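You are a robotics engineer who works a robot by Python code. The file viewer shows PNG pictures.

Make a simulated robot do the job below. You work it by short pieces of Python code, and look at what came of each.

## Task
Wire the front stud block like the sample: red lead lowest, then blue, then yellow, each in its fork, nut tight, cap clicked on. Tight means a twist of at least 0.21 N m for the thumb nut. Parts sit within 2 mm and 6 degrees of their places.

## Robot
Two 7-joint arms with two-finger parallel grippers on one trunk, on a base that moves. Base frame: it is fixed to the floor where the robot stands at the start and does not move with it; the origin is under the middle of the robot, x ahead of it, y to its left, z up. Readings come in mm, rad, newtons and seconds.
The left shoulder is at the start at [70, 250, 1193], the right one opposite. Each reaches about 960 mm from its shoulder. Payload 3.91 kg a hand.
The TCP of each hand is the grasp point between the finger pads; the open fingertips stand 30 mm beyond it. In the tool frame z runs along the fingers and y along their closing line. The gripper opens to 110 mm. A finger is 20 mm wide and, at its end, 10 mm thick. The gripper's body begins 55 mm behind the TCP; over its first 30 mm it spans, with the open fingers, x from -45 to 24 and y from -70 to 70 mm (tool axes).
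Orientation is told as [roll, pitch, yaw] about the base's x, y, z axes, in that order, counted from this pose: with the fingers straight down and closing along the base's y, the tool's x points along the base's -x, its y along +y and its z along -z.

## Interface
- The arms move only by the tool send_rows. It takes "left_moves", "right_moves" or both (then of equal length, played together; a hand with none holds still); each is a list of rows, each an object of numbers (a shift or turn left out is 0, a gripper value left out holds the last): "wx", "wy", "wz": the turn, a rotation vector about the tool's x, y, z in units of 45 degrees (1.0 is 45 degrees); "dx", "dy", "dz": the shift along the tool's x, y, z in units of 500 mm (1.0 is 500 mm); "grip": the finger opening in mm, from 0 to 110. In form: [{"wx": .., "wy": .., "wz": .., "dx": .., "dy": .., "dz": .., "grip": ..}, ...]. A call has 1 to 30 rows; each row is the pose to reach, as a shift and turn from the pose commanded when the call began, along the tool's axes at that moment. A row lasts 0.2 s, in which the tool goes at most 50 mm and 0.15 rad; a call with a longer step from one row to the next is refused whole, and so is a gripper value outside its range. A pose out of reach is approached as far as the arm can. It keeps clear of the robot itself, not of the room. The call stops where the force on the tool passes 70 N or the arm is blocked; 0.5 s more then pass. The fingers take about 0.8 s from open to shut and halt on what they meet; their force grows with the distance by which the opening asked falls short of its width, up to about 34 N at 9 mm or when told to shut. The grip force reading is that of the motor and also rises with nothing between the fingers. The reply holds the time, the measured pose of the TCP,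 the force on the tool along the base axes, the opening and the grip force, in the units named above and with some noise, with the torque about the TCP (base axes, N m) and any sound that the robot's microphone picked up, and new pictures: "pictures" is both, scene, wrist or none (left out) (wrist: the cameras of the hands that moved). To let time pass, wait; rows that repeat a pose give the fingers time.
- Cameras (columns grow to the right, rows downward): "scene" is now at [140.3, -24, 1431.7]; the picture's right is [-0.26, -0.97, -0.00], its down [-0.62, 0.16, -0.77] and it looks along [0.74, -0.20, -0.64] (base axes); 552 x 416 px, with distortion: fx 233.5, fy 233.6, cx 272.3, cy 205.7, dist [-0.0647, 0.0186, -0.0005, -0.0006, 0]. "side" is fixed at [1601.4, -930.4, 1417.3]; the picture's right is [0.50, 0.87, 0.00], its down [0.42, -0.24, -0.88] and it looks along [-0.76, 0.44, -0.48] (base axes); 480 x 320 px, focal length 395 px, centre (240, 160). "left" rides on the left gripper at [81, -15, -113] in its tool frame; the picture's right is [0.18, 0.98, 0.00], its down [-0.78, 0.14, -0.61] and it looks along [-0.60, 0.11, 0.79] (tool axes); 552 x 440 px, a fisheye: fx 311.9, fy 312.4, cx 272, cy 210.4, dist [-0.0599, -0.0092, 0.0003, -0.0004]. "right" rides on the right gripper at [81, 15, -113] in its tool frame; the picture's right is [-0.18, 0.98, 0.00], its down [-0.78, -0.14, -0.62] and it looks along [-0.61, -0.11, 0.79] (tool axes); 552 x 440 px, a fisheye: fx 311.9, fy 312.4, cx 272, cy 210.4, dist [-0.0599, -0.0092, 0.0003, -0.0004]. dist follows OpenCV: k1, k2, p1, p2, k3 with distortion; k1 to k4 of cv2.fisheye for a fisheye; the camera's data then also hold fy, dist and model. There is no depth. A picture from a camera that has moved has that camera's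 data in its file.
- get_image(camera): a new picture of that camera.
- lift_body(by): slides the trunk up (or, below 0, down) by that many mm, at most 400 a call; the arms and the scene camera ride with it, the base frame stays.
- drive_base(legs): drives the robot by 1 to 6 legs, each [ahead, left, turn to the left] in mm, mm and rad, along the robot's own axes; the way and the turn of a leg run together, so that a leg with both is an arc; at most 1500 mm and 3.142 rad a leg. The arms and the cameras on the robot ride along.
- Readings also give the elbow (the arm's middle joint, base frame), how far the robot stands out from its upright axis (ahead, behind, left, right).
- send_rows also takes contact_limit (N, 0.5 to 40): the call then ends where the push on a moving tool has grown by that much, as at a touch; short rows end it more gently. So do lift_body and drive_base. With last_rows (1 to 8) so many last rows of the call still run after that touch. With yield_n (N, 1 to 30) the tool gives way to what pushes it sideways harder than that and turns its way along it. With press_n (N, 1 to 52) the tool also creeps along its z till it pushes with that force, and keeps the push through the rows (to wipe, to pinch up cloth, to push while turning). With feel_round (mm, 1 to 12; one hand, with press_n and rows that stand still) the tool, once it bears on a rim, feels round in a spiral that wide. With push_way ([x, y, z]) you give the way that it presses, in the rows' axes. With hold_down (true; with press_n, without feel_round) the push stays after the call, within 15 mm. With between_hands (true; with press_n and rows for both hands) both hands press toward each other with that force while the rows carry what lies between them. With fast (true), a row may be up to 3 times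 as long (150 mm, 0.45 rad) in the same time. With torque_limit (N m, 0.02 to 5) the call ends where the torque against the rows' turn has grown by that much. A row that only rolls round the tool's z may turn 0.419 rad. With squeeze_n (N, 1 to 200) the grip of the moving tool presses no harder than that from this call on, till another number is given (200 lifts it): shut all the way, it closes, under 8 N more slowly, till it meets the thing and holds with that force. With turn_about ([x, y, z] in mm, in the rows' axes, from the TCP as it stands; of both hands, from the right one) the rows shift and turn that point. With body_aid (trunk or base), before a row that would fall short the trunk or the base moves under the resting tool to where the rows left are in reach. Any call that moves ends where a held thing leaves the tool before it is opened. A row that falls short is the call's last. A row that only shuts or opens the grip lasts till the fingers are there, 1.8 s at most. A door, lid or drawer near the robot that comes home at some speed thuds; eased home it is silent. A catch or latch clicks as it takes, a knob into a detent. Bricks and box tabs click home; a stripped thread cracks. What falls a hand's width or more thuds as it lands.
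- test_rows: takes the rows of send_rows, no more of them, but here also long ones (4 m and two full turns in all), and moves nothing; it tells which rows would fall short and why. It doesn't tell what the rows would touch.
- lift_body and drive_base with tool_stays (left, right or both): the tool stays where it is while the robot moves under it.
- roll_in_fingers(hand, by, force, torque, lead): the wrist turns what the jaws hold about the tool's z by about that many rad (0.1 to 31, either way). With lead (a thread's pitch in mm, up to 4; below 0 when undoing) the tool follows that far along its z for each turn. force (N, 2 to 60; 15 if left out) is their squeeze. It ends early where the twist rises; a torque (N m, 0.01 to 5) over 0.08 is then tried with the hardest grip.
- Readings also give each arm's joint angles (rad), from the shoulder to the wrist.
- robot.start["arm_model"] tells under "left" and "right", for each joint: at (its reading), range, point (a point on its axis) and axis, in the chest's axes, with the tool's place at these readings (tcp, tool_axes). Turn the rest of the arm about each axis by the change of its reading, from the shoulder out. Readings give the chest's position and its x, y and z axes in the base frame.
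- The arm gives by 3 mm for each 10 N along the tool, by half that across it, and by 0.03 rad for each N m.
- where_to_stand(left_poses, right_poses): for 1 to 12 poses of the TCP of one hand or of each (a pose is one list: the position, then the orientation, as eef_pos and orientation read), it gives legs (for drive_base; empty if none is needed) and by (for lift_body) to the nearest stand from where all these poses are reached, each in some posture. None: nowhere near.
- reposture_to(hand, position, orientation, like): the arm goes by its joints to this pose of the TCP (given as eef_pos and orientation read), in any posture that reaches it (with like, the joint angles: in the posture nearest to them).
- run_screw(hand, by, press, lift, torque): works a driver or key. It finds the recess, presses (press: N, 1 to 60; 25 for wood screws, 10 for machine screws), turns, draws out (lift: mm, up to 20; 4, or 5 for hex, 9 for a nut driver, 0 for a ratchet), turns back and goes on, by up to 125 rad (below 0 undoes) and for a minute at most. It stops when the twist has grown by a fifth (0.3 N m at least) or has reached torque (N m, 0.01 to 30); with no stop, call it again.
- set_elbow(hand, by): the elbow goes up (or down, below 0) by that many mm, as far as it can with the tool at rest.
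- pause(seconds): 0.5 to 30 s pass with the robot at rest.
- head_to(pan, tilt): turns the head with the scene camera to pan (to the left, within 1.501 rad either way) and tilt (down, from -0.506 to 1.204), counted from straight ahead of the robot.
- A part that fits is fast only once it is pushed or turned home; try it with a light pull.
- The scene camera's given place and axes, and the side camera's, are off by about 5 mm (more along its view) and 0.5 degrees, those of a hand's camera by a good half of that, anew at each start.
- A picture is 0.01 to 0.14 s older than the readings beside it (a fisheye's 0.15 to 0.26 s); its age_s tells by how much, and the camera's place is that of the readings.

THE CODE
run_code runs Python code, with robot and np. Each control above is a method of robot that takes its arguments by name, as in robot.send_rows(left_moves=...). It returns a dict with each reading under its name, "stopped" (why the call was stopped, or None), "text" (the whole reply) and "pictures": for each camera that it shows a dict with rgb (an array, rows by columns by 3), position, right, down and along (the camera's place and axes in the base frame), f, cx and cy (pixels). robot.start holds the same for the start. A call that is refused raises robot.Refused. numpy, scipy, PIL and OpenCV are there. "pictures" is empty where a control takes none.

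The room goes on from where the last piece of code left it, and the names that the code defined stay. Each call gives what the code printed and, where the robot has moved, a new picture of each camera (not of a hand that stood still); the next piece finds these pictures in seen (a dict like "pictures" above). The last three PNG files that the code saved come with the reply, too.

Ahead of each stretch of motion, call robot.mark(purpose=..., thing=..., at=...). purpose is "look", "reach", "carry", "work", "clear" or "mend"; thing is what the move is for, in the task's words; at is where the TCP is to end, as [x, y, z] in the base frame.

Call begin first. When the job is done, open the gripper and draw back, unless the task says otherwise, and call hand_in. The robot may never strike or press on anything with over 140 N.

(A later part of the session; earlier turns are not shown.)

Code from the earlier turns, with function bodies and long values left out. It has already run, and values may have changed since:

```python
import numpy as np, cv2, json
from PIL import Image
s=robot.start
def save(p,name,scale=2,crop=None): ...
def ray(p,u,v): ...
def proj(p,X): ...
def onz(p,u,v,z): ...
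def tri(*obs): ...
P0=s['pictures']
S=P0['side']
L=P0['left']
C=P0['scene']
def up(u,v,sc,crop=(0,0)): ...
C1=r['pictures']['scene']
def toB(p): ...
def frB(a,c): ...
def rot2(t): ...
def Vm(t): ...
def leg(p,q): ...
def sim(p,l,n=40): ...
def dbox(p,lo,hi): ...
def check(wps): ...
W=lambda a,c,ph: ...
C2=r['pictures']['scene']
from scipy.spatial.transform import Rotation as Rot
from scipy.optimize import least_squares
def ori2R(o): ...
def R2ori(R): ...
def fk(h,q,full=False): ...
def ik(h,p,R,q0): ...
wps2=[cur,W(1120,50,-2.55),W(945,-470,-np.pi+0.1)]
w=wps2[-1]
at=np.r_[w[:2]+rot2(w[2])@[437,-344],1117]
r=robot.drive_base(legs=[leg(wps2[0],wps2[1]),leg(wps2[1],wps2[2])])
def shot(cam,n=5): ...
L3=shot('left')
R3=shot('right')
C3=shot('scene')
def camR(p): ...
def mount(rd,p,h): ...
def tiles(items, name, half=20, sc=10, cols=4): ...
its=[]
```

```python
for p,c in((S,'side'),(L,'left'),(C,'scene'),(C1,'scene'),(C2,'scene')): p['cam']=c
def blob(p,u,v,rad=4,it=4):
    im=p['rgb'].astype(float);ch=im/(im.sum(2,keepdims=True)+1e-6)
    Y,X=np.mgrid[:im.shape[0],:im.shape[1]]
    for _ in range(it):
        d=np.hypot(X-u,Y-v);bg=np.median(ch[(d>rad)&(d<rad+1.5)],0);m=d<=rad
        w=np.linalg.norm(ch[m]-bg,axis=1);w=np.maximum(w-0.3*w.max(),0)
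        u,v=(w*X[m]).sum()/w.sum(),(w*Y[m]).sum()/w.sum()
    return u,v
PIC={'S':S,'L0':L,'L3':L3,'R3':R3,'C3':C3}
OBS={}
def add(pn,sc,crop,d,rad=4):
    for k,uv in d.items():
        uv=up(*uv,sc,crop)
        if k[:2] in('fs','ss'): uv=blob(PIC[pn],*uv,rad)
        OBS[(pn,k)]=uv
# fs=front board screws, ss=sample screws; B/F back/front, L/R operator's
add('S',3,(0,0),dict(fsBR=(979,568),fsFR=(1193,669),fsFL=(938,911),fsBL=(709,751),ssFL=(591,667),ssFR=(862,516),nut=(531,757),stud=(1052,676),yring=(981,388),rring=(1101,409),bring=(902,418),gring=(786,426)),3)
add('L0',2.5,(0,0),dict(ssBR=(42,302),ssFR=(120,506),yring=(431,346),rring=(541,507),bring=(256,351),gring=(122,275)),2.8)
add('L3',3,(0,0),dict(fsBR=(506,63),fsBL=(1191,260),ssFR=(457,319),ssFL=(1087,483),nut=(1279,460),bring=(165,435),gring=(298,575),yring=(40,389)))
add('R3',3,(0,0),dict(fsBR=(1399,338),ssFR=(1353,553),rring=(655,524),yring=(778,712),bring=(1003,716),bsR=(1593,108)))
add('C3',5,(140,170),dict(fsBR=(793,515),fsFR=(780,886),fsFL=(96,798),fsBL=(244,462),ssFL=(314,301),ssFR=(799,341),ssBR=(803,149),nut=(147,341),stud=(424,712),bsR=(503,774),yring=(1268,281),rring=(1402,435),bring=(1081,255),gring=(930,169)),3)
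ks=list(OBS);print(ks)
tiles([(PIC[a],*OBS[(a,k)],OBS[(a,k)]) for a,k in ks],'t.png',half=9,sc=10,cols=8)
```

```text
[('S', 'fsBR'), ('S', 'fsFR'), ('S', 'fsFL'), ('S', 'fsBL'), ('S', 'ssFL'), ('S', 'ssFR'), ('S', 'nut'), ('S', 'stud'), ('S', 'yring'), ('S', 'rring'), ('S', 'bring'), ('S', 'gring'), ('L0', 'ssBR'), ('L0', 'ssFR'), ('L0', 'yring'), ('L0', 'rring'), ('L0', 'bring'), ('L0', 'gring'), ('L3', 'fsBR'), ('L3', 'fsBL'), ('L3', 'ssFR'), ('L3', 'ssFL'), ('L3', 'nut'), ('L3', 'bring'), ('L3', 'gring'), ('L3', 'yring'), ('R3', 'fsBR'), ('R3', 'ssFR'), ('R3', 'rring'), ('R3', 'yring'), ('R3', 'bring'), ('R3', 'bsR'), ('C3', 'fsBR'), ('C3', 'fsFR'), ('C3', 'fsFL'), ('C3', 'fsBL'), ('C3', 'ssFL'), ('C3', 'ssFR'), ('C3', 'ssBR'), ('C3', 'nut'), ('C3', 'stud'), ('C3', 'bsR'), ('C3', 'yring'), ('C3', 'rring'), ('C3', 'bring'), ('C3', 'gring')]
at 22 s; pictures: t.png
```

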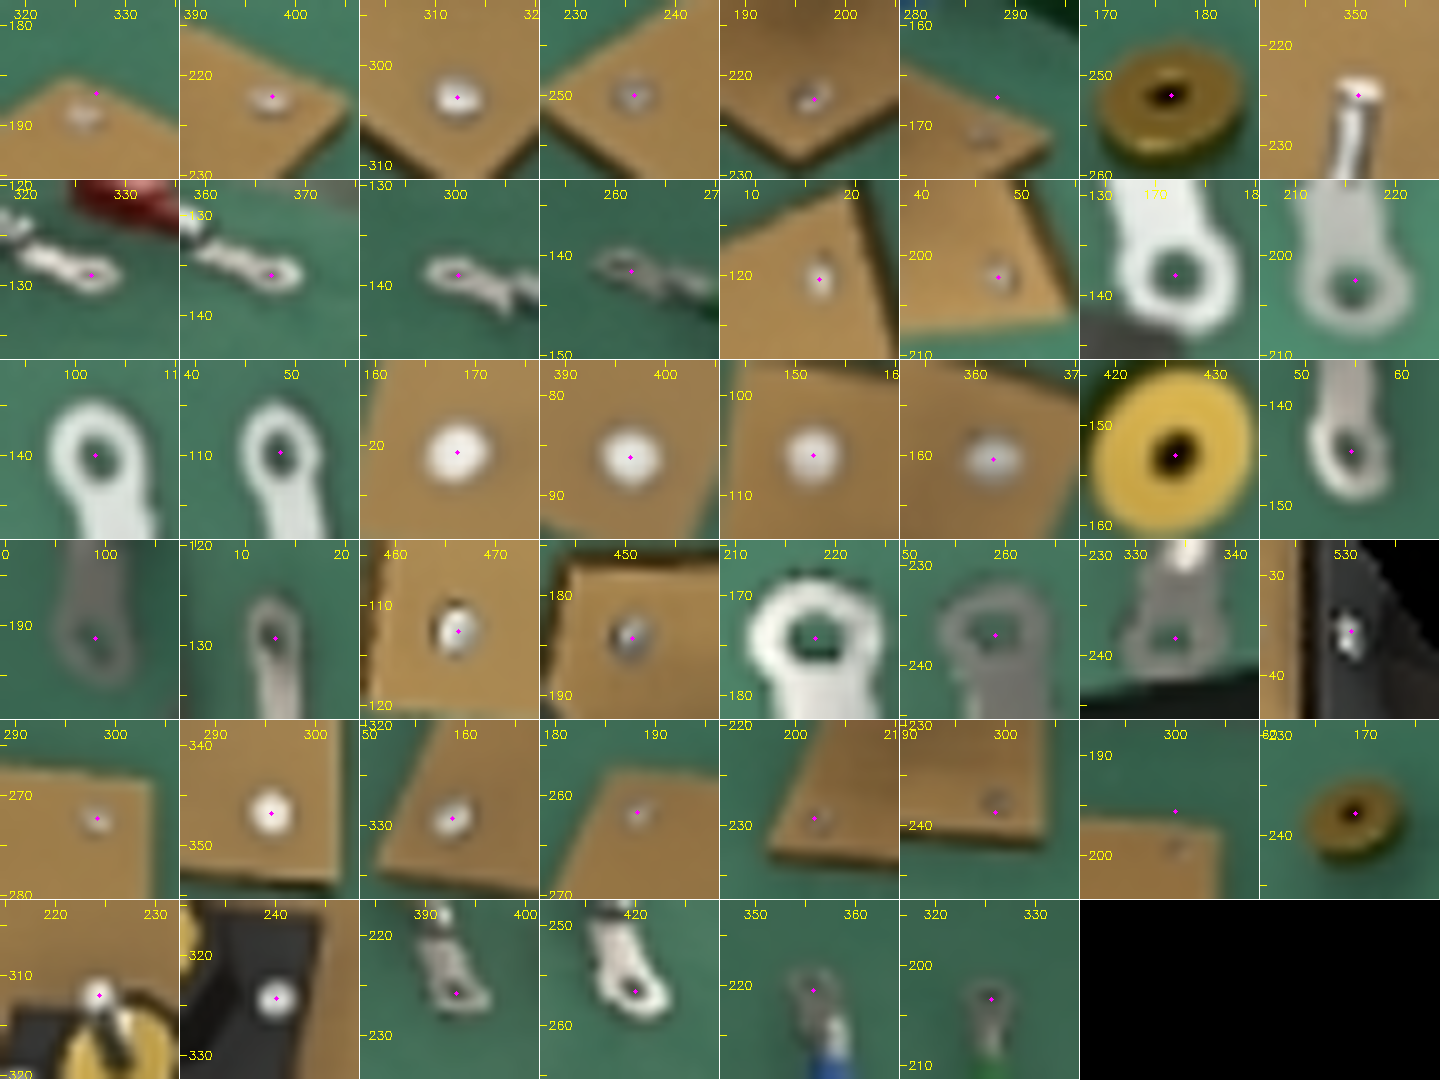

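```python
OBS.update({('S','fsBR'):(325.8,188.8),('S','ssFR'):(286.8,171.4),('S','stud'):(350.3,224.3),('S','gring'):(260.8,141),('L0','rring'):(215.7,203.2),('C3','ssFR'):(299.2,237.7),('C3','ssBR'):(300.1,199.3),('L3','bring'):(54.3,144.3),('R3','yring'):(258.6,237.2)})
def nomM(sg):
    a=0.180*sg;t=np.radians(38.0)
    right=np.array([-np.sin(a),np.cos(a),0]);al=np.array([-np.cos(a)*np.sin(t),-np.sin(a)*np.sin(t),np.cos(t)])
    return np.array([81,14.7*sg,-113.]),np.stack([right,np.cross(al,right),al],1)
NOM={'right':nomM(1),'left':nomM(-1)}
FING=[('right',(10,-55,30),(168.3,168)),('right',(-10,-55,30),(179.6,197)),('right',(10,55,30),(373.2,134.5)),('right',(-10,55,30),(373.7,167.3)),
('left',(10,-55,30),(173.2,143)),('left',(-10,-55,30),(172.6,174.5)),('left',(10,55,30),(379.3,176.5)),('left',(-10,55,30),(367.5,204.5))]
CAMS=['left','right','scene','side'];DEL={c:np.zeros(6) for c in CAMS};PD={};PT={}
INTR={'left':L3,'right':R3}
def app(p,d):
    M=camR(p);U,_,Vt=np.linalg.svd(M);M=U@Vt
    o={k:v for k,v in p.items()};o['position']=p['position']+M@d[:3];M=M@Rot.from_rotvec(d[3:]).as_matrix()
    o['right'],o['down'],o['along']=M.T;return o
def toolcam(h,d=None):
    t,M=NOM[h];p=dict(INTR[h]);p['position']=t;p['right'],p['down'],p['along']=M.T
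    return app(p,DEL[h] if d is None else d)
def cal(p,cam=None):
    if isinstance(p,str): return app(PIC[p],DEL[PIC[p]['cam']]+PD.get(p,0))
    return app(p,DEL[cam or p['cam']])
def handpose(p,h):
    t,M=NOM[h];R=camR(p)@M.T;U,_,Vt=np.linalg.svd(R);R=U@Vt;return p['position']-R@t,R
def BA(sp=0.5,sr=0.001,verbose=True):
    names=sorted({k for _,k in OBS if sum(1 for a,b in OBS if b==k)>1});pn=list(PIC)
    for k in names:
        if k not in PT: PT[k]=tri(*[(cal(a),*OBS[(a,b)]) for a,b in OBS if b==k])[0]
    sc=np.array([1,1,1,.002,.002,.002])
    x0=np.r_[np.concatenate([DEL[c]/sc for c in CAMS]),np.concatenate([PD.get(a,np.zeros(6))/sc for a in pn]),np.concatenate([PT[k] for k in names])]
    byp={a:[k for k in names if (a,k) in OBS] for a in pn}
    def un(x):
        D={c:x[6*i:6*i+6]*sc for i,c in enumerate(CAMS)};o=24
        Q={a:x[o+6*i:o+6*i+6]*sc for i,a in enumerate(pn)};o+=6*len(pn)
        return D,Q,{k:x[o+3*i:o+3*i+3] for i,k in enumerate(names)}
    def f(x,show=False):
        D,Q,X=un(x);res=[]
        for a in pn:
            c=PIC[a]['cam']
            if byp[a]:
                e=np.atleast_2d(proj(app(PIC[a],D[c]+Q[a]),[X[k] for k in byp[a]]))-[OBS[(a,k)] for k in byp[a]]
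                res.append(e.ravel()/0.35)
                if show: print(a,'rms %.2f'%np.sqrt((e**2).mean()),Q[a][:3],Q[a][3:]*1e3,[(k,np.round(ee,1).tolist()) for k,ee in zip(byp[a],e) if np.abs(ee).max()>0.7])
            res.append(Q[a]/np.repeat([sp,sr],3))
        for c in CAMS: res.append(D[c]/np.repeat([3,.006] if c in NOM else [6,.01],3))
        for h in NOM:
            F=[q for q in FING if q[0]==h];e=proj(toolcam(h,D[h]),[q[1] for q in F])-[q[2] for q in F];res.append(e.ravel()/0.8)
            if show: print(h,'fing',e.ravel())
        zs=[X[k][2] for k in names if k[:2] in('fs','ss')];res.append((zs-np.mean(zs))/0.3)
        return np.concatenate(res)
    o=least_squares(f,x0,loss='soft_l1',f_scale=2.0,max_nfev=30);D,Q,X=un(o.x);DEL.update(D);PD.update(Q);PT.update(X)
    if verbose:
        f(o.x,True);sd=un(np.sqrt(np.diag(np.linalg.inv(o.jac.T@o.jac))))
        for c in CAMS: print(c,D[c][:3],D[c][3:]*1e3,'sd',sd[0][c][:3])
        for k in names: print(k,X[k],sd[2][k])
BA()
```

```text
S rms 0.15 [0.01 0.02 0.01] [-0.06  0.05  0.06] []
L0 rms 0.10 [-0.12 -0.13  0.05] [ 0.3  -0.05 -0.08] []
L3 rms 0.13 [-0.02  0.12 -0.1 ] [-0.2  -0.19 -0.17] []
R3 rms 0.15 [-0.13 -0.13 -0.1 ] [ 0.16 -0.1   0.12] []
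C3 rms 0.15 [-0.01 -0.04  0.06] [-0.02  0.01  0.03] []
right fing [ 0.01 -0.02  0.54  0.26 -0.21 -0.14 -0.06  0.12]
left fing [ 0.26 -0.89  0.33  0.52 -0.08 -0.34 -0.41  0.65]
left [-0.82 -3.74  2.66] [ 3.63 -8.5  -5.2 ] sd [0.45 0.56 0.64]
right [0.41 0.34 2.24] [1.85 1.01 2.41] sd [0.59 0.59 0.64]
scene [-1.31 -6.4  10.76] [-1.81  0.98  2.53] sd [2.83 2.88 1.62]
side [1.84 3.73 1.17] [-6.07  5.49  6.6 ] sd [3.08 2.71 3.2 ]
bring [ 712.62 -179.97  850.25] [0.73 0.67 1.47]
bsR [1173.74 -399.99  866.58] [1.15 1.52 2.25]
fsBL [1064.63 -623.47  857.05] [1.16 1.35 1.43]
fsBR [ 986.05 -313.42  857.18] [0.7  0.8  1.41]
fsFL [1250.87 -576.55  857.04] [1.42 1.62 1.44]
fsFR [1172.22 -265.4   857.14] [1.18 1.43 1.44]
gring [ 659.87 -297.59  850.36] [0.85 0.81 1.53]
nut [1013.77 -732.36  862.38] [1.33 1.69 1.61]
rring [804.94  21.68 851.04] [0.93 0.77 1.39]
ssBR [ 677.15 -392.16  857.05] [1.06 1.24 1.44]
ssFL [ 941.05 -654.13  857.12] [1.19 1.37 1.44]
ssFR [ 862.35 -344.68  857.03] [0.71 0.71 1.44]
stud [1179.85 -428.99  922.92] [1.28 1.38 1.73]
yring [696.09 -54.37 851.19] [0.82 0.68 1.43]
at 22 s; pictures: none, as the robot has not moved
```

```python
TH=0.2485;EA=np.array([np.cos(TH),np.sin(TH),0]);ECv=np.array([-np.sin(TH),np.cos(TH),0]);EZ=np.array([0,0,1.])
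def ortho(p,c,ex,ey,rx,ry,sc=5,grid=10,marks=None):
    # image right = ex, image down = ey, about the point c
    xs=(np.arange(int((rx[1]-rx[0])*sc))+.5)/sc+rx[0];ys=(np.arange(int((ry[1]-ry[0])*sc))+.5)/sc+ry[0]
    X,Y=np.meshgrid(xs,ys);P=np.array(c)+X[...,None]*ex+Y[...,None]*ey
    uv=proj(p,P.reshape(-1,3)).reshape(*X.shape,2).astype(np.float32)
    im=cv2.remap(p['rgb'],uv[...,0],uv[...,1],cv2.INTER_CUBIC)
    if grid:
        for x in range(int(np.ceil(rx[0]/grid)*grid),int(rx[1]),grid):
            u=int((x-rx[0])*sc);cv2.line(im,(u,0),(u,7),(255,255,0),1);cv2.putText(im,str(x),(u-10,19),0,0.35,(255,255,0),1)
            for y in range(int(np.ceil(ry[0]/grid)*grid),int(ry[1]),grid): cv2.circle(im,(u,int((y-ry[0])*sc)),1,(255,0,255),-1)
        for y in range(int(np.ceil(ry[0]/grid)*grid),int(ry[1]),grid):
            v=int((y-ry[0])*sc);cv2.line(im,(0,v),(7,v),(255,255,0),1);cv2.putText(im,str(y),(9,v+4),0,0.35,(255,255,0),1)
    return im
def out(ims,name,v=True): Image.fromarray((np.vstack if v else np.hstack)(ims)).save(name)
# red sleeve start and plug top centre
print(tri((cal('L0'),*up(532,461,2.5)),(cal('R3'),*up(667,607,3)),(cal('C3'),*up(1383,371,5,(140,170)))))
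X,e=tri((cal('L0'),*up(505,305,2.5)),(cal('S'),*up(990,357,3)),(cal('C3'),*up(1343,249,5,(140,170))));print(X,e)
d=X-PT['rring'];d[2]=0;print(np.linalg.norm(d));d/=np.linalg.norm(d);print(np.arctan2(d[1],d[0]));n=np.cross(d,EZ)
c=np.r_[PT['rring'][:2],855]
out([ortho(cal(a),c,d,n,(-20,180),(-22,22),7) for a in('L0','R3','C3')],'o1.png')
c=np.r_[PT['stud'][:2],910]
out([ortho(cal(a),c,ECv,EA,(-140,140),(-130,30),4) for a in('S','C3')],'o2.png')
save(S,'side.png',8,(170,135,300,220))
```

```text
(array([762.65,  12.53, 858.67]), [2.47, 1.61, 0.88])
[658.66  -8.41 864.09] [0.38, 0.73, 0.47]
149.33900219055187
-2.9387351026754045
at 22 s; pictures: o1.png, o2.png, side.png
```

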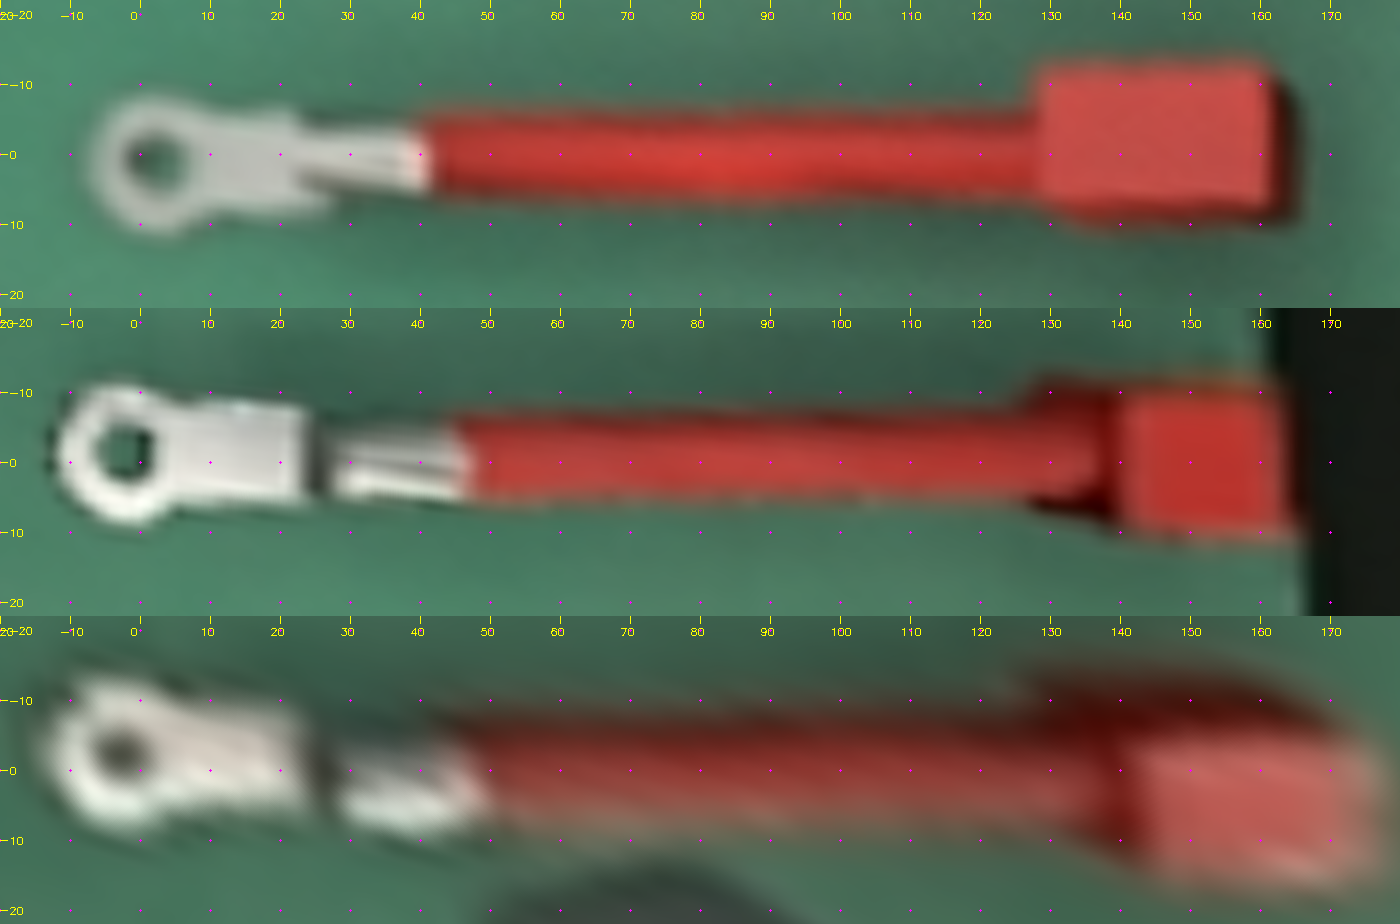

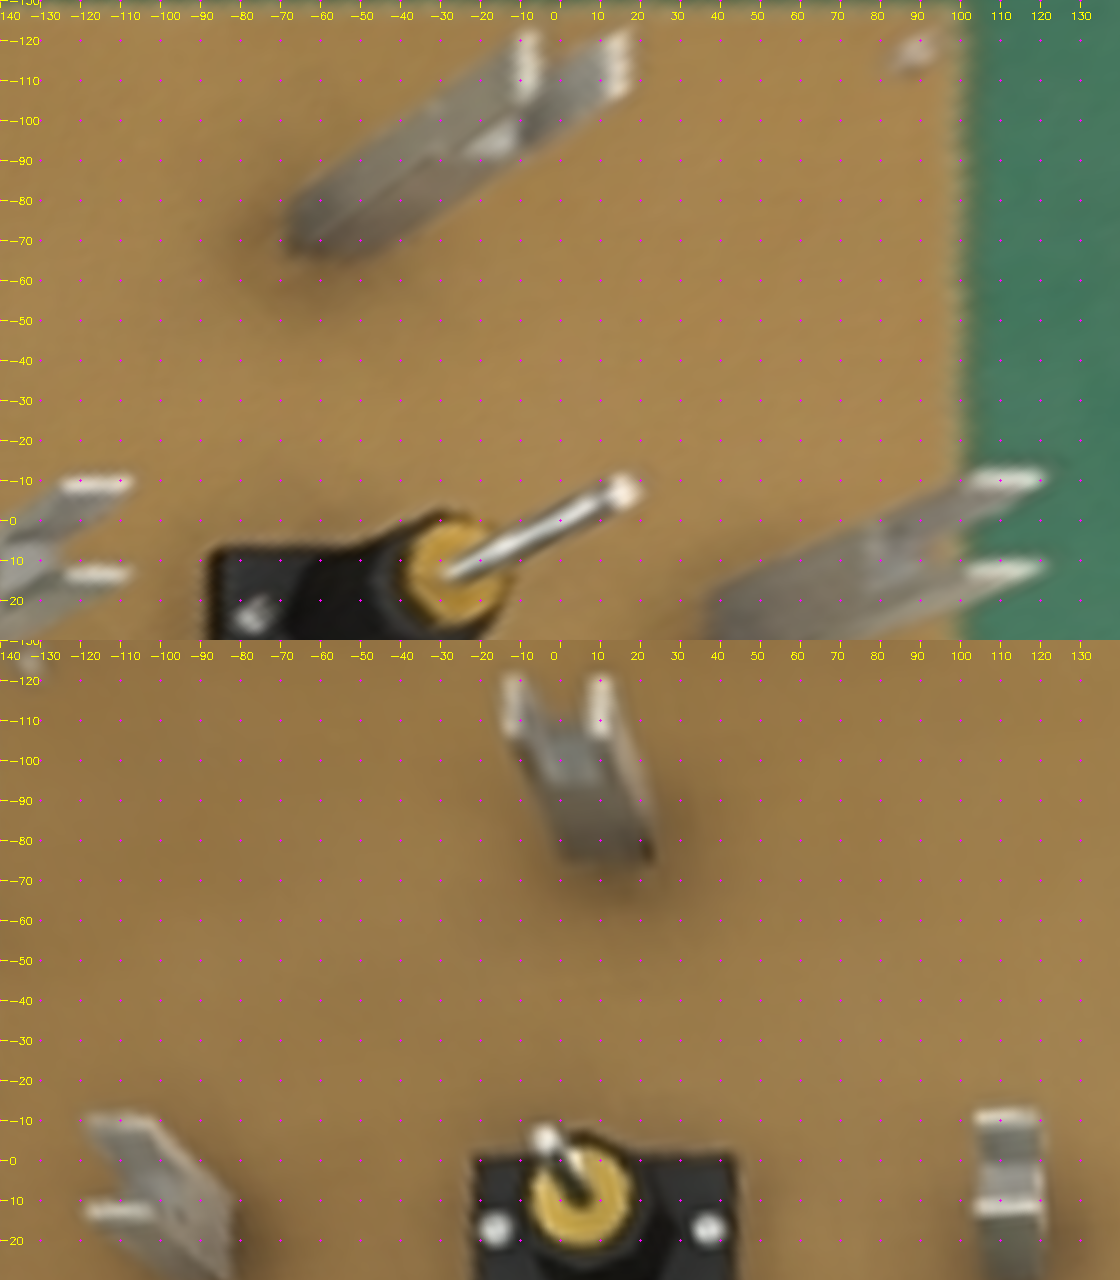

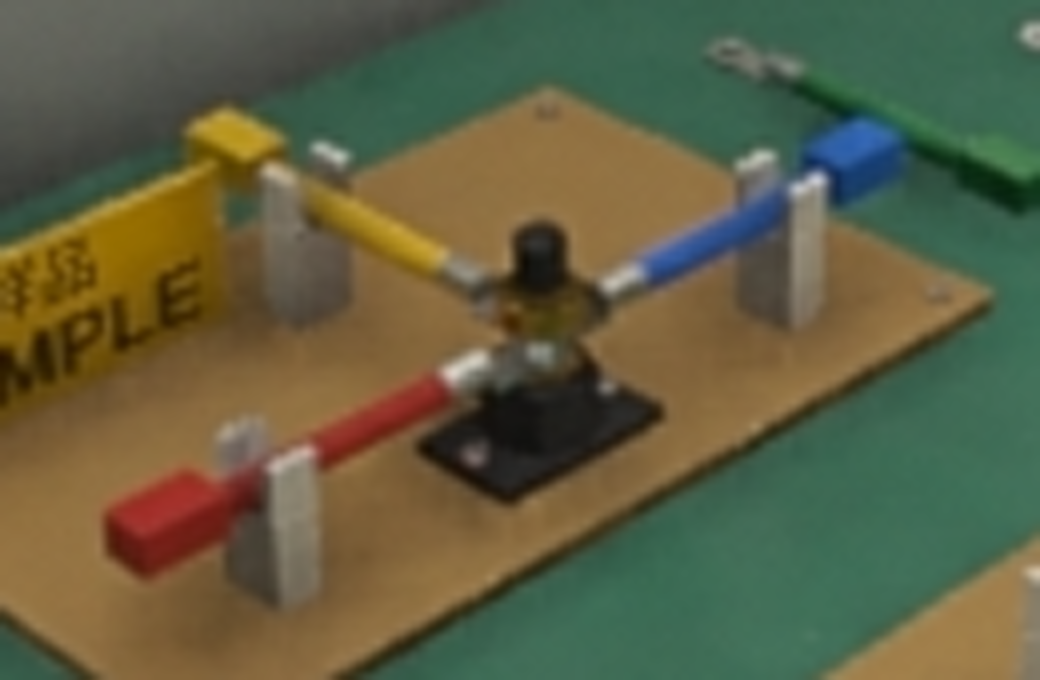

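```python
def pose(h): return handpose(robot.get_image(camera=h)['pictures'][h],h)
def yawR(y): return ori2R([0,0,y])
def wrap(a): return (a+np.pi)%(2*np.pi)-np.pi
def curve(pts,rad=60):
    pts=[np.array(p,float) for p in pts];o=[pts[0]]
    for a,b,c in zip(pts[:-2],pts[1:-1],pts[2:]):
        la,lc=np.linalg.norm(a-b),np.linalg.norm(c-b)
        p=b+(a-b)/la*min(rad,la*.5);q=b+(c-b)/lc*min(rad,lc*.5)
        o+=[(1-t)**2*p+2*t*(1-t)*b+t*t*q for t in np.linspace(0,1,12)]
    o=np.array(o+[pts[-1]]);sl=np.r_[0,np.cumsum(np.linalg.norm(np.diff(o,axis=0),axis=1))]
    return (lambda f:np.array([np.interp(f*sl[-1],sl,o[:,i]) for i in range(3)])),sl[-1]
def ease(t,a=0.25):
    t=min(max(t,0),1);v=1/(1-a)
    return v*t*t/(2*a) if t<a else (1-v*(1-t)**2/(2*a) if t>1-a else v*(t-a/2))
def mkrow(d,w,g=None):
    o=dict(dx=d[0]/500,dy=d[1]/500,dz=d[2]/500,wx=w[0]/(np.pi/4),wy=w[1]/(np.pi/4),wz=w[2]/(np.pi/4))
    if g is not None:o['grip']=g
    return {k:float(v) for k,v in o.items()}
def plan(h,pts,R=None,turn=None,n=None,grip=None,win=(0,1),rad=60,start=None,step=42,astep=0.14):
    p0,Ra=start or pose(h);f,ln=curve([p0]+list(pts),rad)
    if R is None:R=Ra
    dy=wrap(R2ori(R)[2]-R2ori(Ra)[2])
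    if turn is not None: dy+=2*np.pi*np.round((turn-dy)/(2*np.pi))
    rest=Rot.from_matrix((Rot.from_rotvec([0,0,dy]).as_matrix()@Ra).T@R).as_rotvec()
    if n is None:n=int(np.ceil(max(ln/step,abs(dy)/astep/(win[1]-win[0]),1.5)/0.75))
    rows=[]
    for i in range(1,n+1):
        t=i/n;k=ease((t-win[0])/(win[1]-win[0]))
        Ri=Rot.from_rotvec([0,0,dy*k]).as_matrix()@Ra@Rot.from_rotvec(rest*k).as_matrix()
        w=Rot.from_matrix(Ra.T@Ri).as_rotvec()
        g=None if grip is None else grip[0]+(grip[1]-grip[0])*min(1,t/0.7)
        rows.append(mkrow(Ra.T@(f(ease(t))-p0),w,g))
    return rows
def show(r,h):
    p,R=pose(h)
    print('t',r['time_s'],'stopped',r['stopped'],'| cam-pose',p,np.round(R2ori(R),4).tolist(),'| read',r[h+'_eef_pos'],r[h+'_orientation'],'F',r[h+'_wrist_force'],'T',r[h+'_ft_torque'],'gap',r[h+'_finger_gap'],r[h+'_grasp_force'],'q',r[h+'_joint angles'])
    ex=[l for l in r['text'].split('\n') if not l.startswith(('time_s','left_e','right_e','left_o','right_o','left_j','right_j','left_fi','right_fi','left_g','right_g','left_ft','right_ft','left_wrist_force:','right_wrist_force:','trunk t','robot x','stands','chest','head'))]
    if ex: print('   ',ex)
ry=-2.9387;dr=np.array([np.cos(ry),np.sin(ry),0]);G=68
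pr=np.r_[PT['rring'][:2],925]+dr*G
pl=np.r_[PT['nut'][:2],1040]
lrows=plan('left',[pl],yawR(-2.789+2.75),turn=2.75,grip=(110,48));print(len(lrows))
rrows=plan('right',[pr+[0,0,50],pr],yawR(ry),grip=(110,34),n=len(lrows))
print(robot.test_rows(left_moves=lrows,right_moves=rrows)['text'])
```

```text
27
every row is in reach
at 22 s; pictures: scene, side
```

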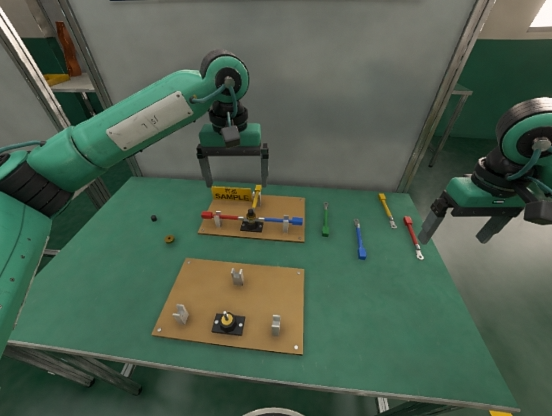

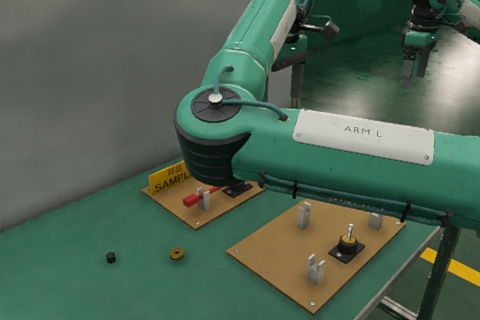

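```python
robot.mark(purpose="reach",thing="red lead",at=[pr[0],pr[1],881])
r=robot.send_rows(left_moves=lrows,right_moves=rrows)
show(r,'right');show(r,'left');print(r['chest position'],r['robot x, y, heading'])
PIC['R4']=shot('right');PIC['L4']=shot('left')
save(PIC['R4'],'right.png',3,(100,0,552,300));save(PIC['L4'],'left.png',3,(0,0,552,300))
```

```text
t 28.6 stopped None | cam-pose [741.67   7.01 925.62] [-0.0004, -0.0002, -2.9351] | read [740.7, 8.2, 924.4] [0.0, 0.0, -2.937] F [-0.2, -0.5, -0.8] T [-0.02, 0.0, -0.03] gap 34.1 0.1 q [1.143, 1.016, -1.133, 1.457, -1.799, 1.609, -2.601]
    ["left joints allow a turn about the tool's z of: [3.142, -2.618]", "right joints allow a turn about the tool's z of: [5.76, -0.349]"]
t 28.6 stopped None | cam-pose [1016.54 -732.09 1039.69] [0.0019, 0.0029, -0.0433] | read [1015.8, -732.9, 1039.6] [0.002, 0.003, -0.043] F [-0.4, -0.8, 0.2] T [-0.01, 0.03, -0.04] gap 47.8 0.2 q [1.672, 0.901, -1.614, 1.59, -1.51, 1.599, 0.288]
    ["left joints allow a turn about the tool's z of: [3.142, -2.618]", "right joints allow a turn about the tool's z of: [5.76, -0.349]"]
[1491.2, -199.4, 1193.1] [1492.0, -198.7, -2.789]
at 29 s; pictures: scene, right, left, side, right.png, left.png
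```

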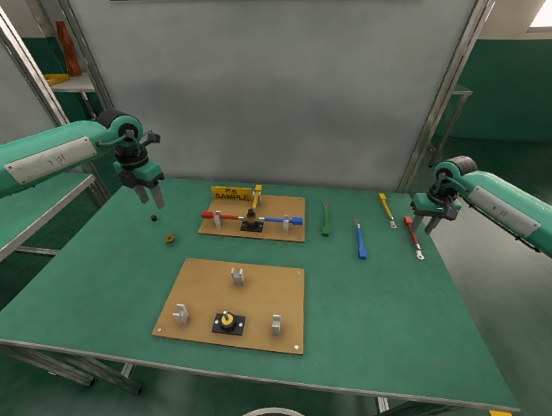

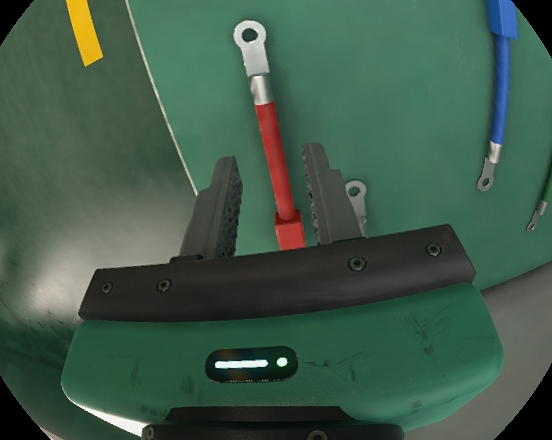

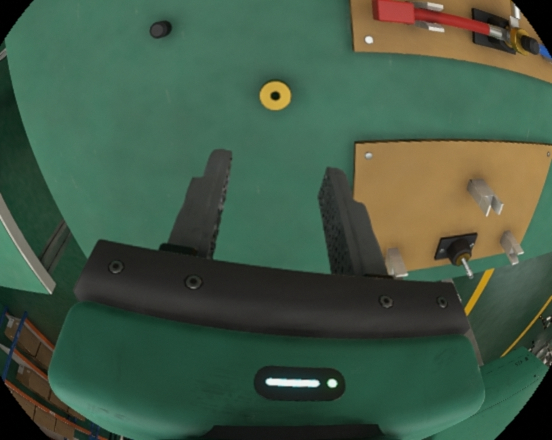

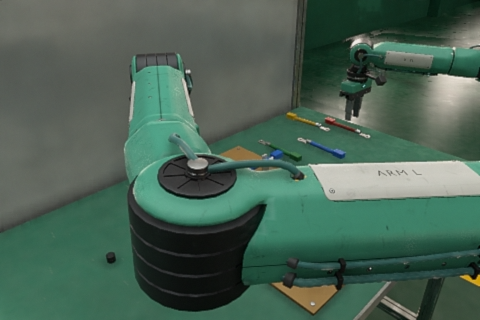

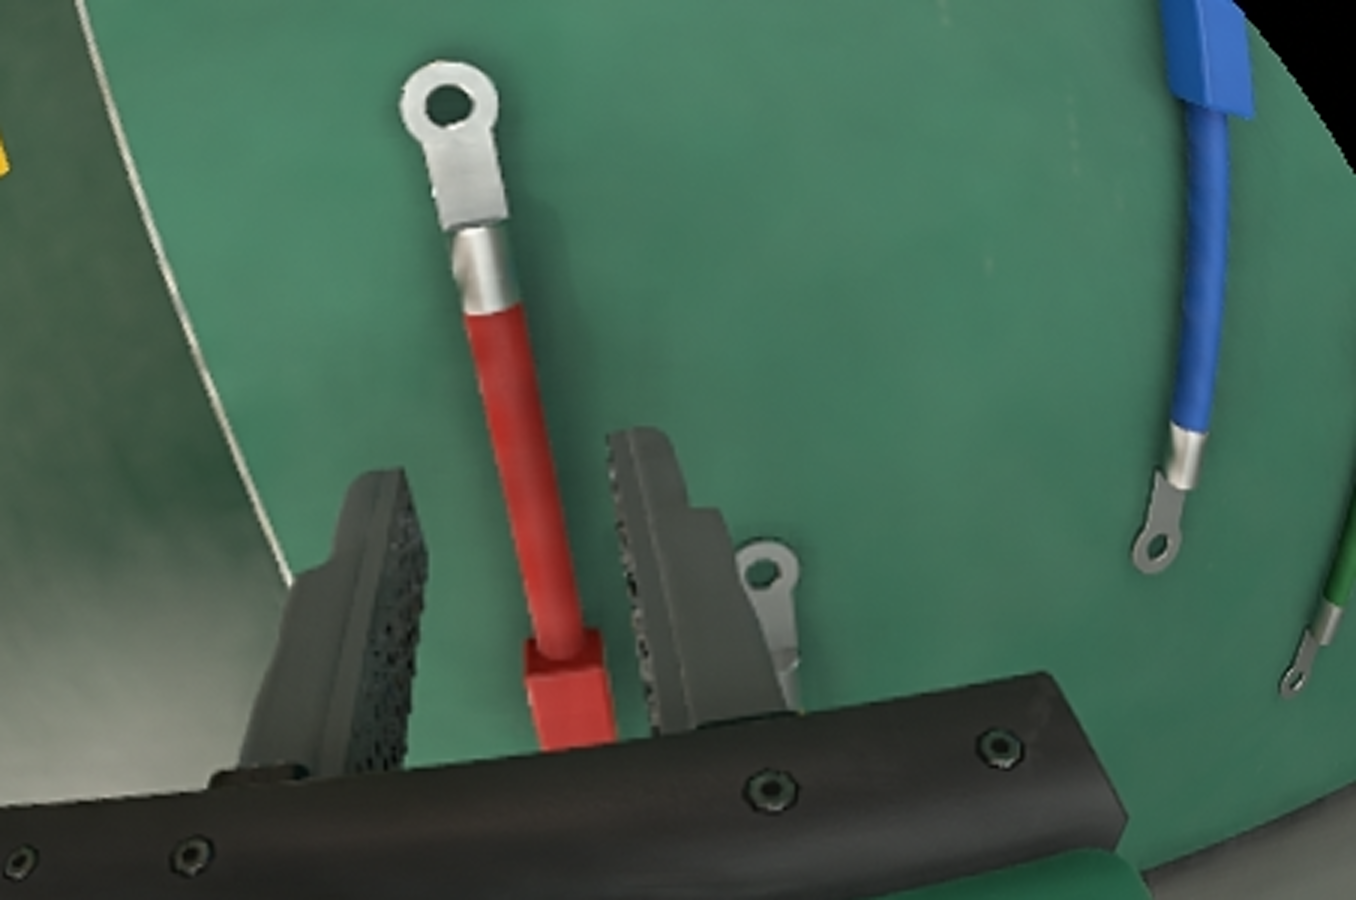

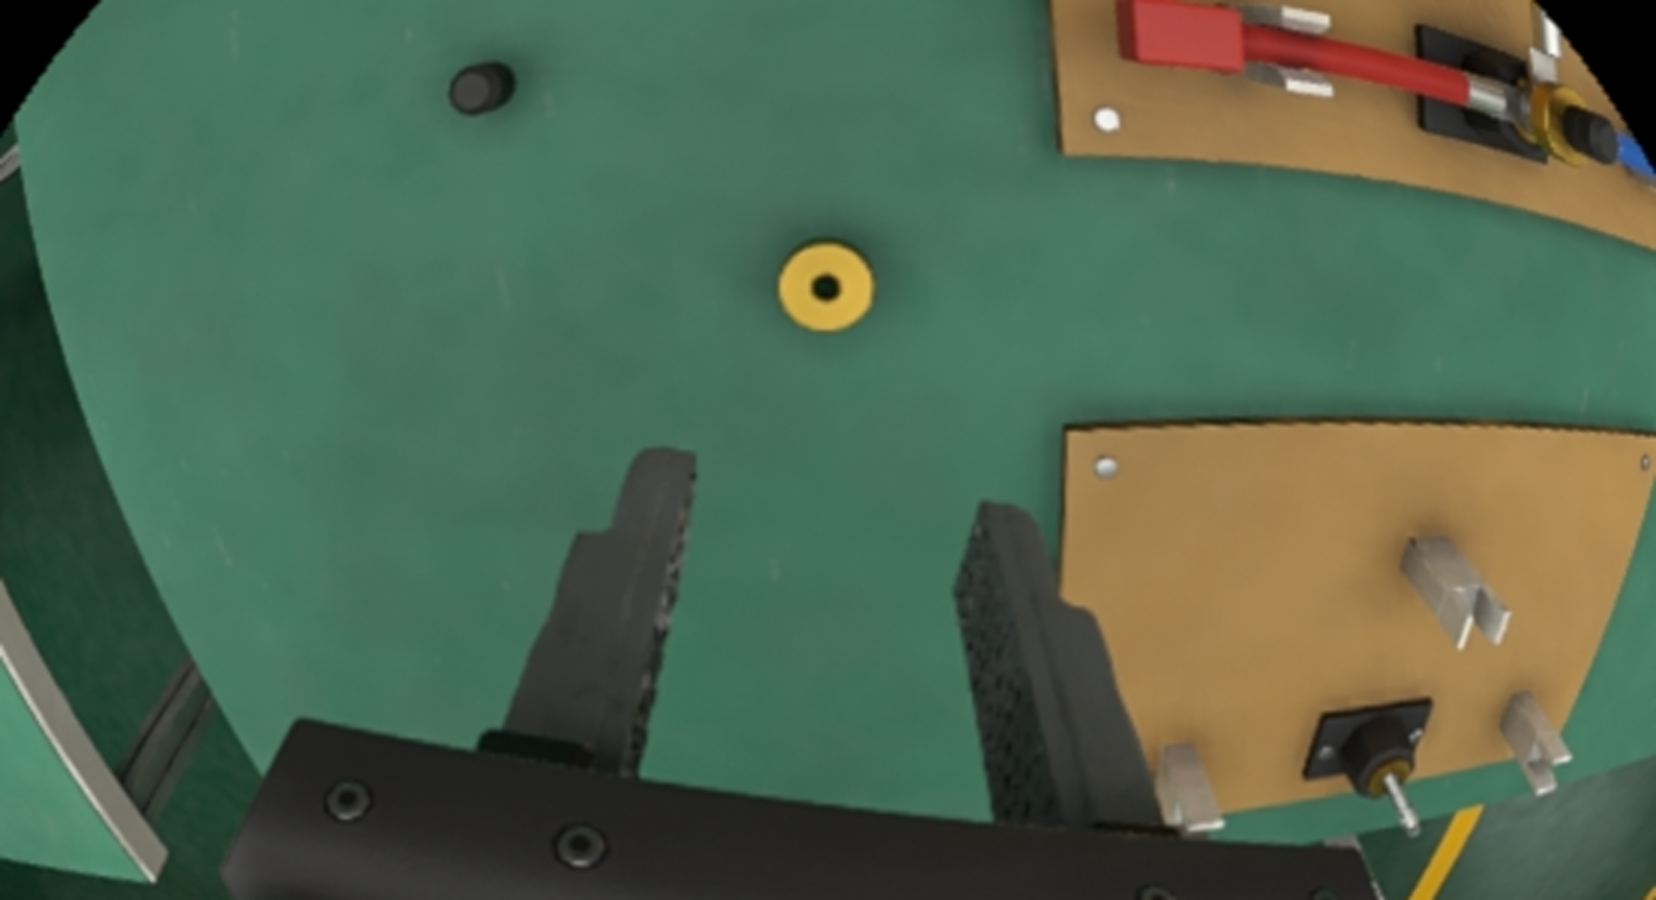

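```python
add('R4',3,(100,0),dict(rring=(449,104),yring=(762,573),bring=(1157,546),gring=(1294,680)))
add('L4',3,(0,0),dict(nut=(826,287),ssFL=(1106,119),fsBL=(1105,467),stud=(1412,831),bsR=(1417,735)),5)
OBS[('L4','fsBR')]=up(1645,462,3)
OBS[('L4','cap')]=up(472,92,3);OBS[('L3','cap')]=up(1326,630,3);OBS[('C3','cap')]=up(67,234,5,(140,170));OBS[('S','cap')]=up(332,765,3)
FING+=[('right',(10,-17.05,30),up(402,467,3,(100,0))),('right',(-10,-17.05,30),up(429,565,3,(100,0))),('right',(10,17.05,30),up(606,432,3,(100,0))),
('left',(10,-23.9,30),up(696,453,3)),('left',(10,23.9,30),up(982,500,3)),('left',(-10,23.9,30),up(953,593,3))]
BA()
c=np.r_[PT['rring'][:2],855.5];n=np.cross(dr,EZ)
out([ortho(cal(a),c,dr,n,(-20,180),(-22,22),7) for a in('L0','R4')],'o1.png')
out([ortho(cal('R4'),PT['rring'],dr,n,(-16,16),(-16,16),14,2),ortho(cal('L4'),PT['nut'],ECv,EA,(-16,16),(-16,16),14,2),ortho(cal('L4'),PT['cap'],ECv,EA,(-16,16),(-16,16),14,2)],'o2.png',False)
```

```text
S rms 0.16 [ 0.03  0.03 -0.  ] [-0.06  0.04  0.06] []
L0 rms 0.13 [-0.53  0.06 -0.05] [-0.03 -0.86 -0.33] []
L3 rms 0.30 [ 0.08 -0.22 -0.69] [ 0.32  0.29 -0.15] [('cap', [1.1, 0.3])]
R3 rms 0.30 [ 0.   -0.41 -0.11] [0.4  0.05 0.08] []
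C3 rms 0.21 [-0.01 -0.04  0.05] [-0.02 -0.01  0.01] []
R4 rms 0.10 [-0.25  0.31  0.16] [-0.3  -0.15 -0.14] []
L4 rms 0.28 [ 0.06 -0.8  -0.14] [0.35 0.23 0.12] []
right fing [-0.48  0.12  0.07  0.5   0.14  0.16  0.21  0.53  0.73 -0.47  0.57 -1.19
 -0.97  0.3 ]
left fing [ 0.95 -0.32  0.92  0.99 -0.11  0.3  -0.47  1.13  1.87 -0.07 -1.16 -0.26
 -1.31 -0.27]
left [-1.52 -4.07  2.1 ] [ 3.11 -5.51 -5.63] sd [0.35 0.37 0.6 ]
right [0.34 0.07 2.86] [1.61 1.92 1.13] sd [0.42 0.47 0.56]
scene [-1.16 -6.21  9.37] [-2.51 -0.53  1.47] sd [2.19 2.75 1.23]
side [ 3.8   4.65 -0.39] [-5.96  3.92  6.  ] sd [2.28 2.17 1.99]
bring [ 713.23 -180.49  850.06] [0.56 0.55 0.82]
bsR [1173.78 -400.2   864.26] [0.74 0.89 1.16]
cap [ 956.94 -850.75  863.46] [0.74 0.86 1.28]
fsBL [1066.38 -623.37  857.08] [0.62 0.56 0.84]
fsBR [ 987.14 -313.23  857.14] [0.52 0.61 0.83]
fsFL [1252.78 -576.49  857.03] [0.94 1.   0.87]
fsFR [1173.49 -265.23  857.1 ] [0.88 1.14 0.87]
gring [ 660.59 -298.14  849.86] [0.65 0.66 0.92]
nut [1015.81 -732.52  862.7 ] [0.65 0.59 1.06]
rring [805.58  21.39 850.95] [0.54 0.49 1.  ]
ssBR [ 678.01 -392.64  857.  ] [0.93 1.17 0.85]
ssFL [ 942.72 -654.26  857.15] [0.58 0.54 0.85]
ssFR [ 863.32 -344.79  856.93] [0.58 0.58 0.84]
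stud [1182.03 -429.71  923.06] [0.76 0.95 1.01]
yring [696.91 -55.07 850.64] [0.59 0.49 0.83]
at 29 s; pictures: o1.png, o2.png
```

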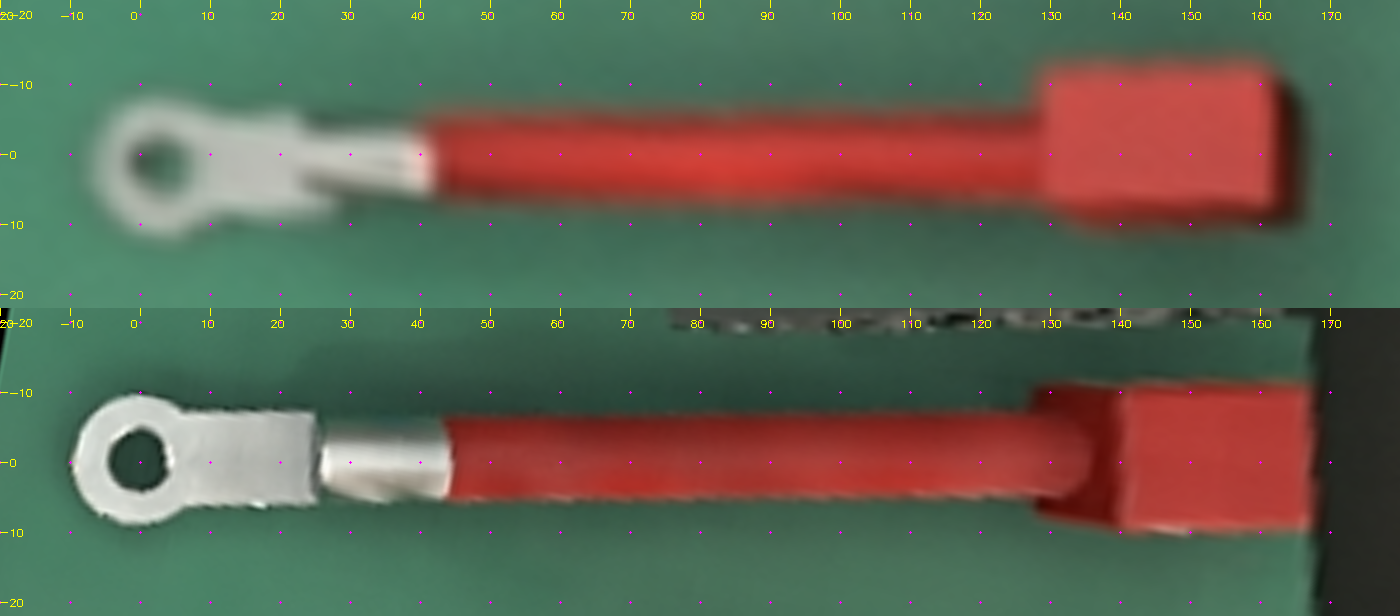

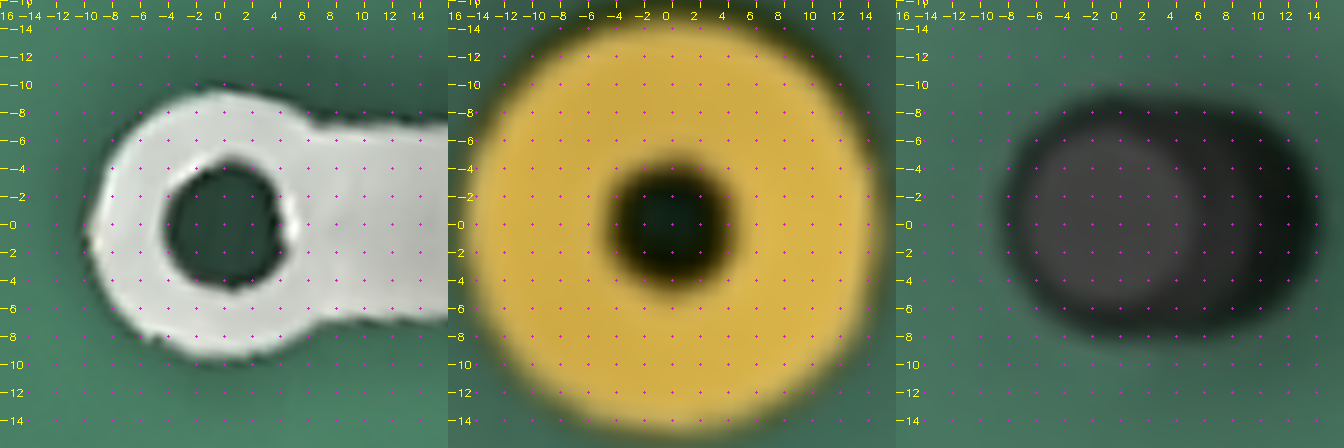

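```python
ry=-2.9387+0.005;dr=np.array([np.cos(ry),np.sin(ry),0])
pr=np.r_[PT['rring'][:2],880.8]+dr*G-0.2*n
robot.mark(purpose="reach",thing="red lead",at=pr.tolist())
rows=plan('right',[pr],yawR(ry),n=6)
r=robot.send_rows(right_moves=rows,contact_limit=5);show(r,'right');print(pr)
if r['stopped'] is None and np.linalg.norm(pose('right')[0]-pr)<2:
    r=robot.send_rows(right_moves=[{'grip':0}],squeeze_n=30);show(r,'right')
PIC['R5']=shot('right');save(PIC['R5'],'right.png',4,(150,0,450,270))
```

```text
t 31.0 stopped stopped in row 6 (right hand): the force on the tool changed by as much as was asked; the commanded pose now lies on the row's line, as far along as the tool got | cam-pose [737.06   7.87 891.9 ] [-0.003, -0.0007, -2.9336] | read [737.3, 9.2, 892.2] [-0.001, 0.0, -2.937] F [-0.4, -0.9, 0.3] T [0.01, 0.02, 0.02] gap 33.7 0.1 q [1.101, 1.0, -1.148, 1.424, -1.82, 1.55, -2.616]
    ["right joints allow a turn about the tool's z of: [5.934, -0.349]", "stopped in row 6 (right hand): the force on the tool changed by as much as was asked; the commanded pose now lies on the row's line, as far along as the tool got"]
[739.09   7.15 880.8 ]
at 31 s; pictures: scene, right, side, right.png
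```

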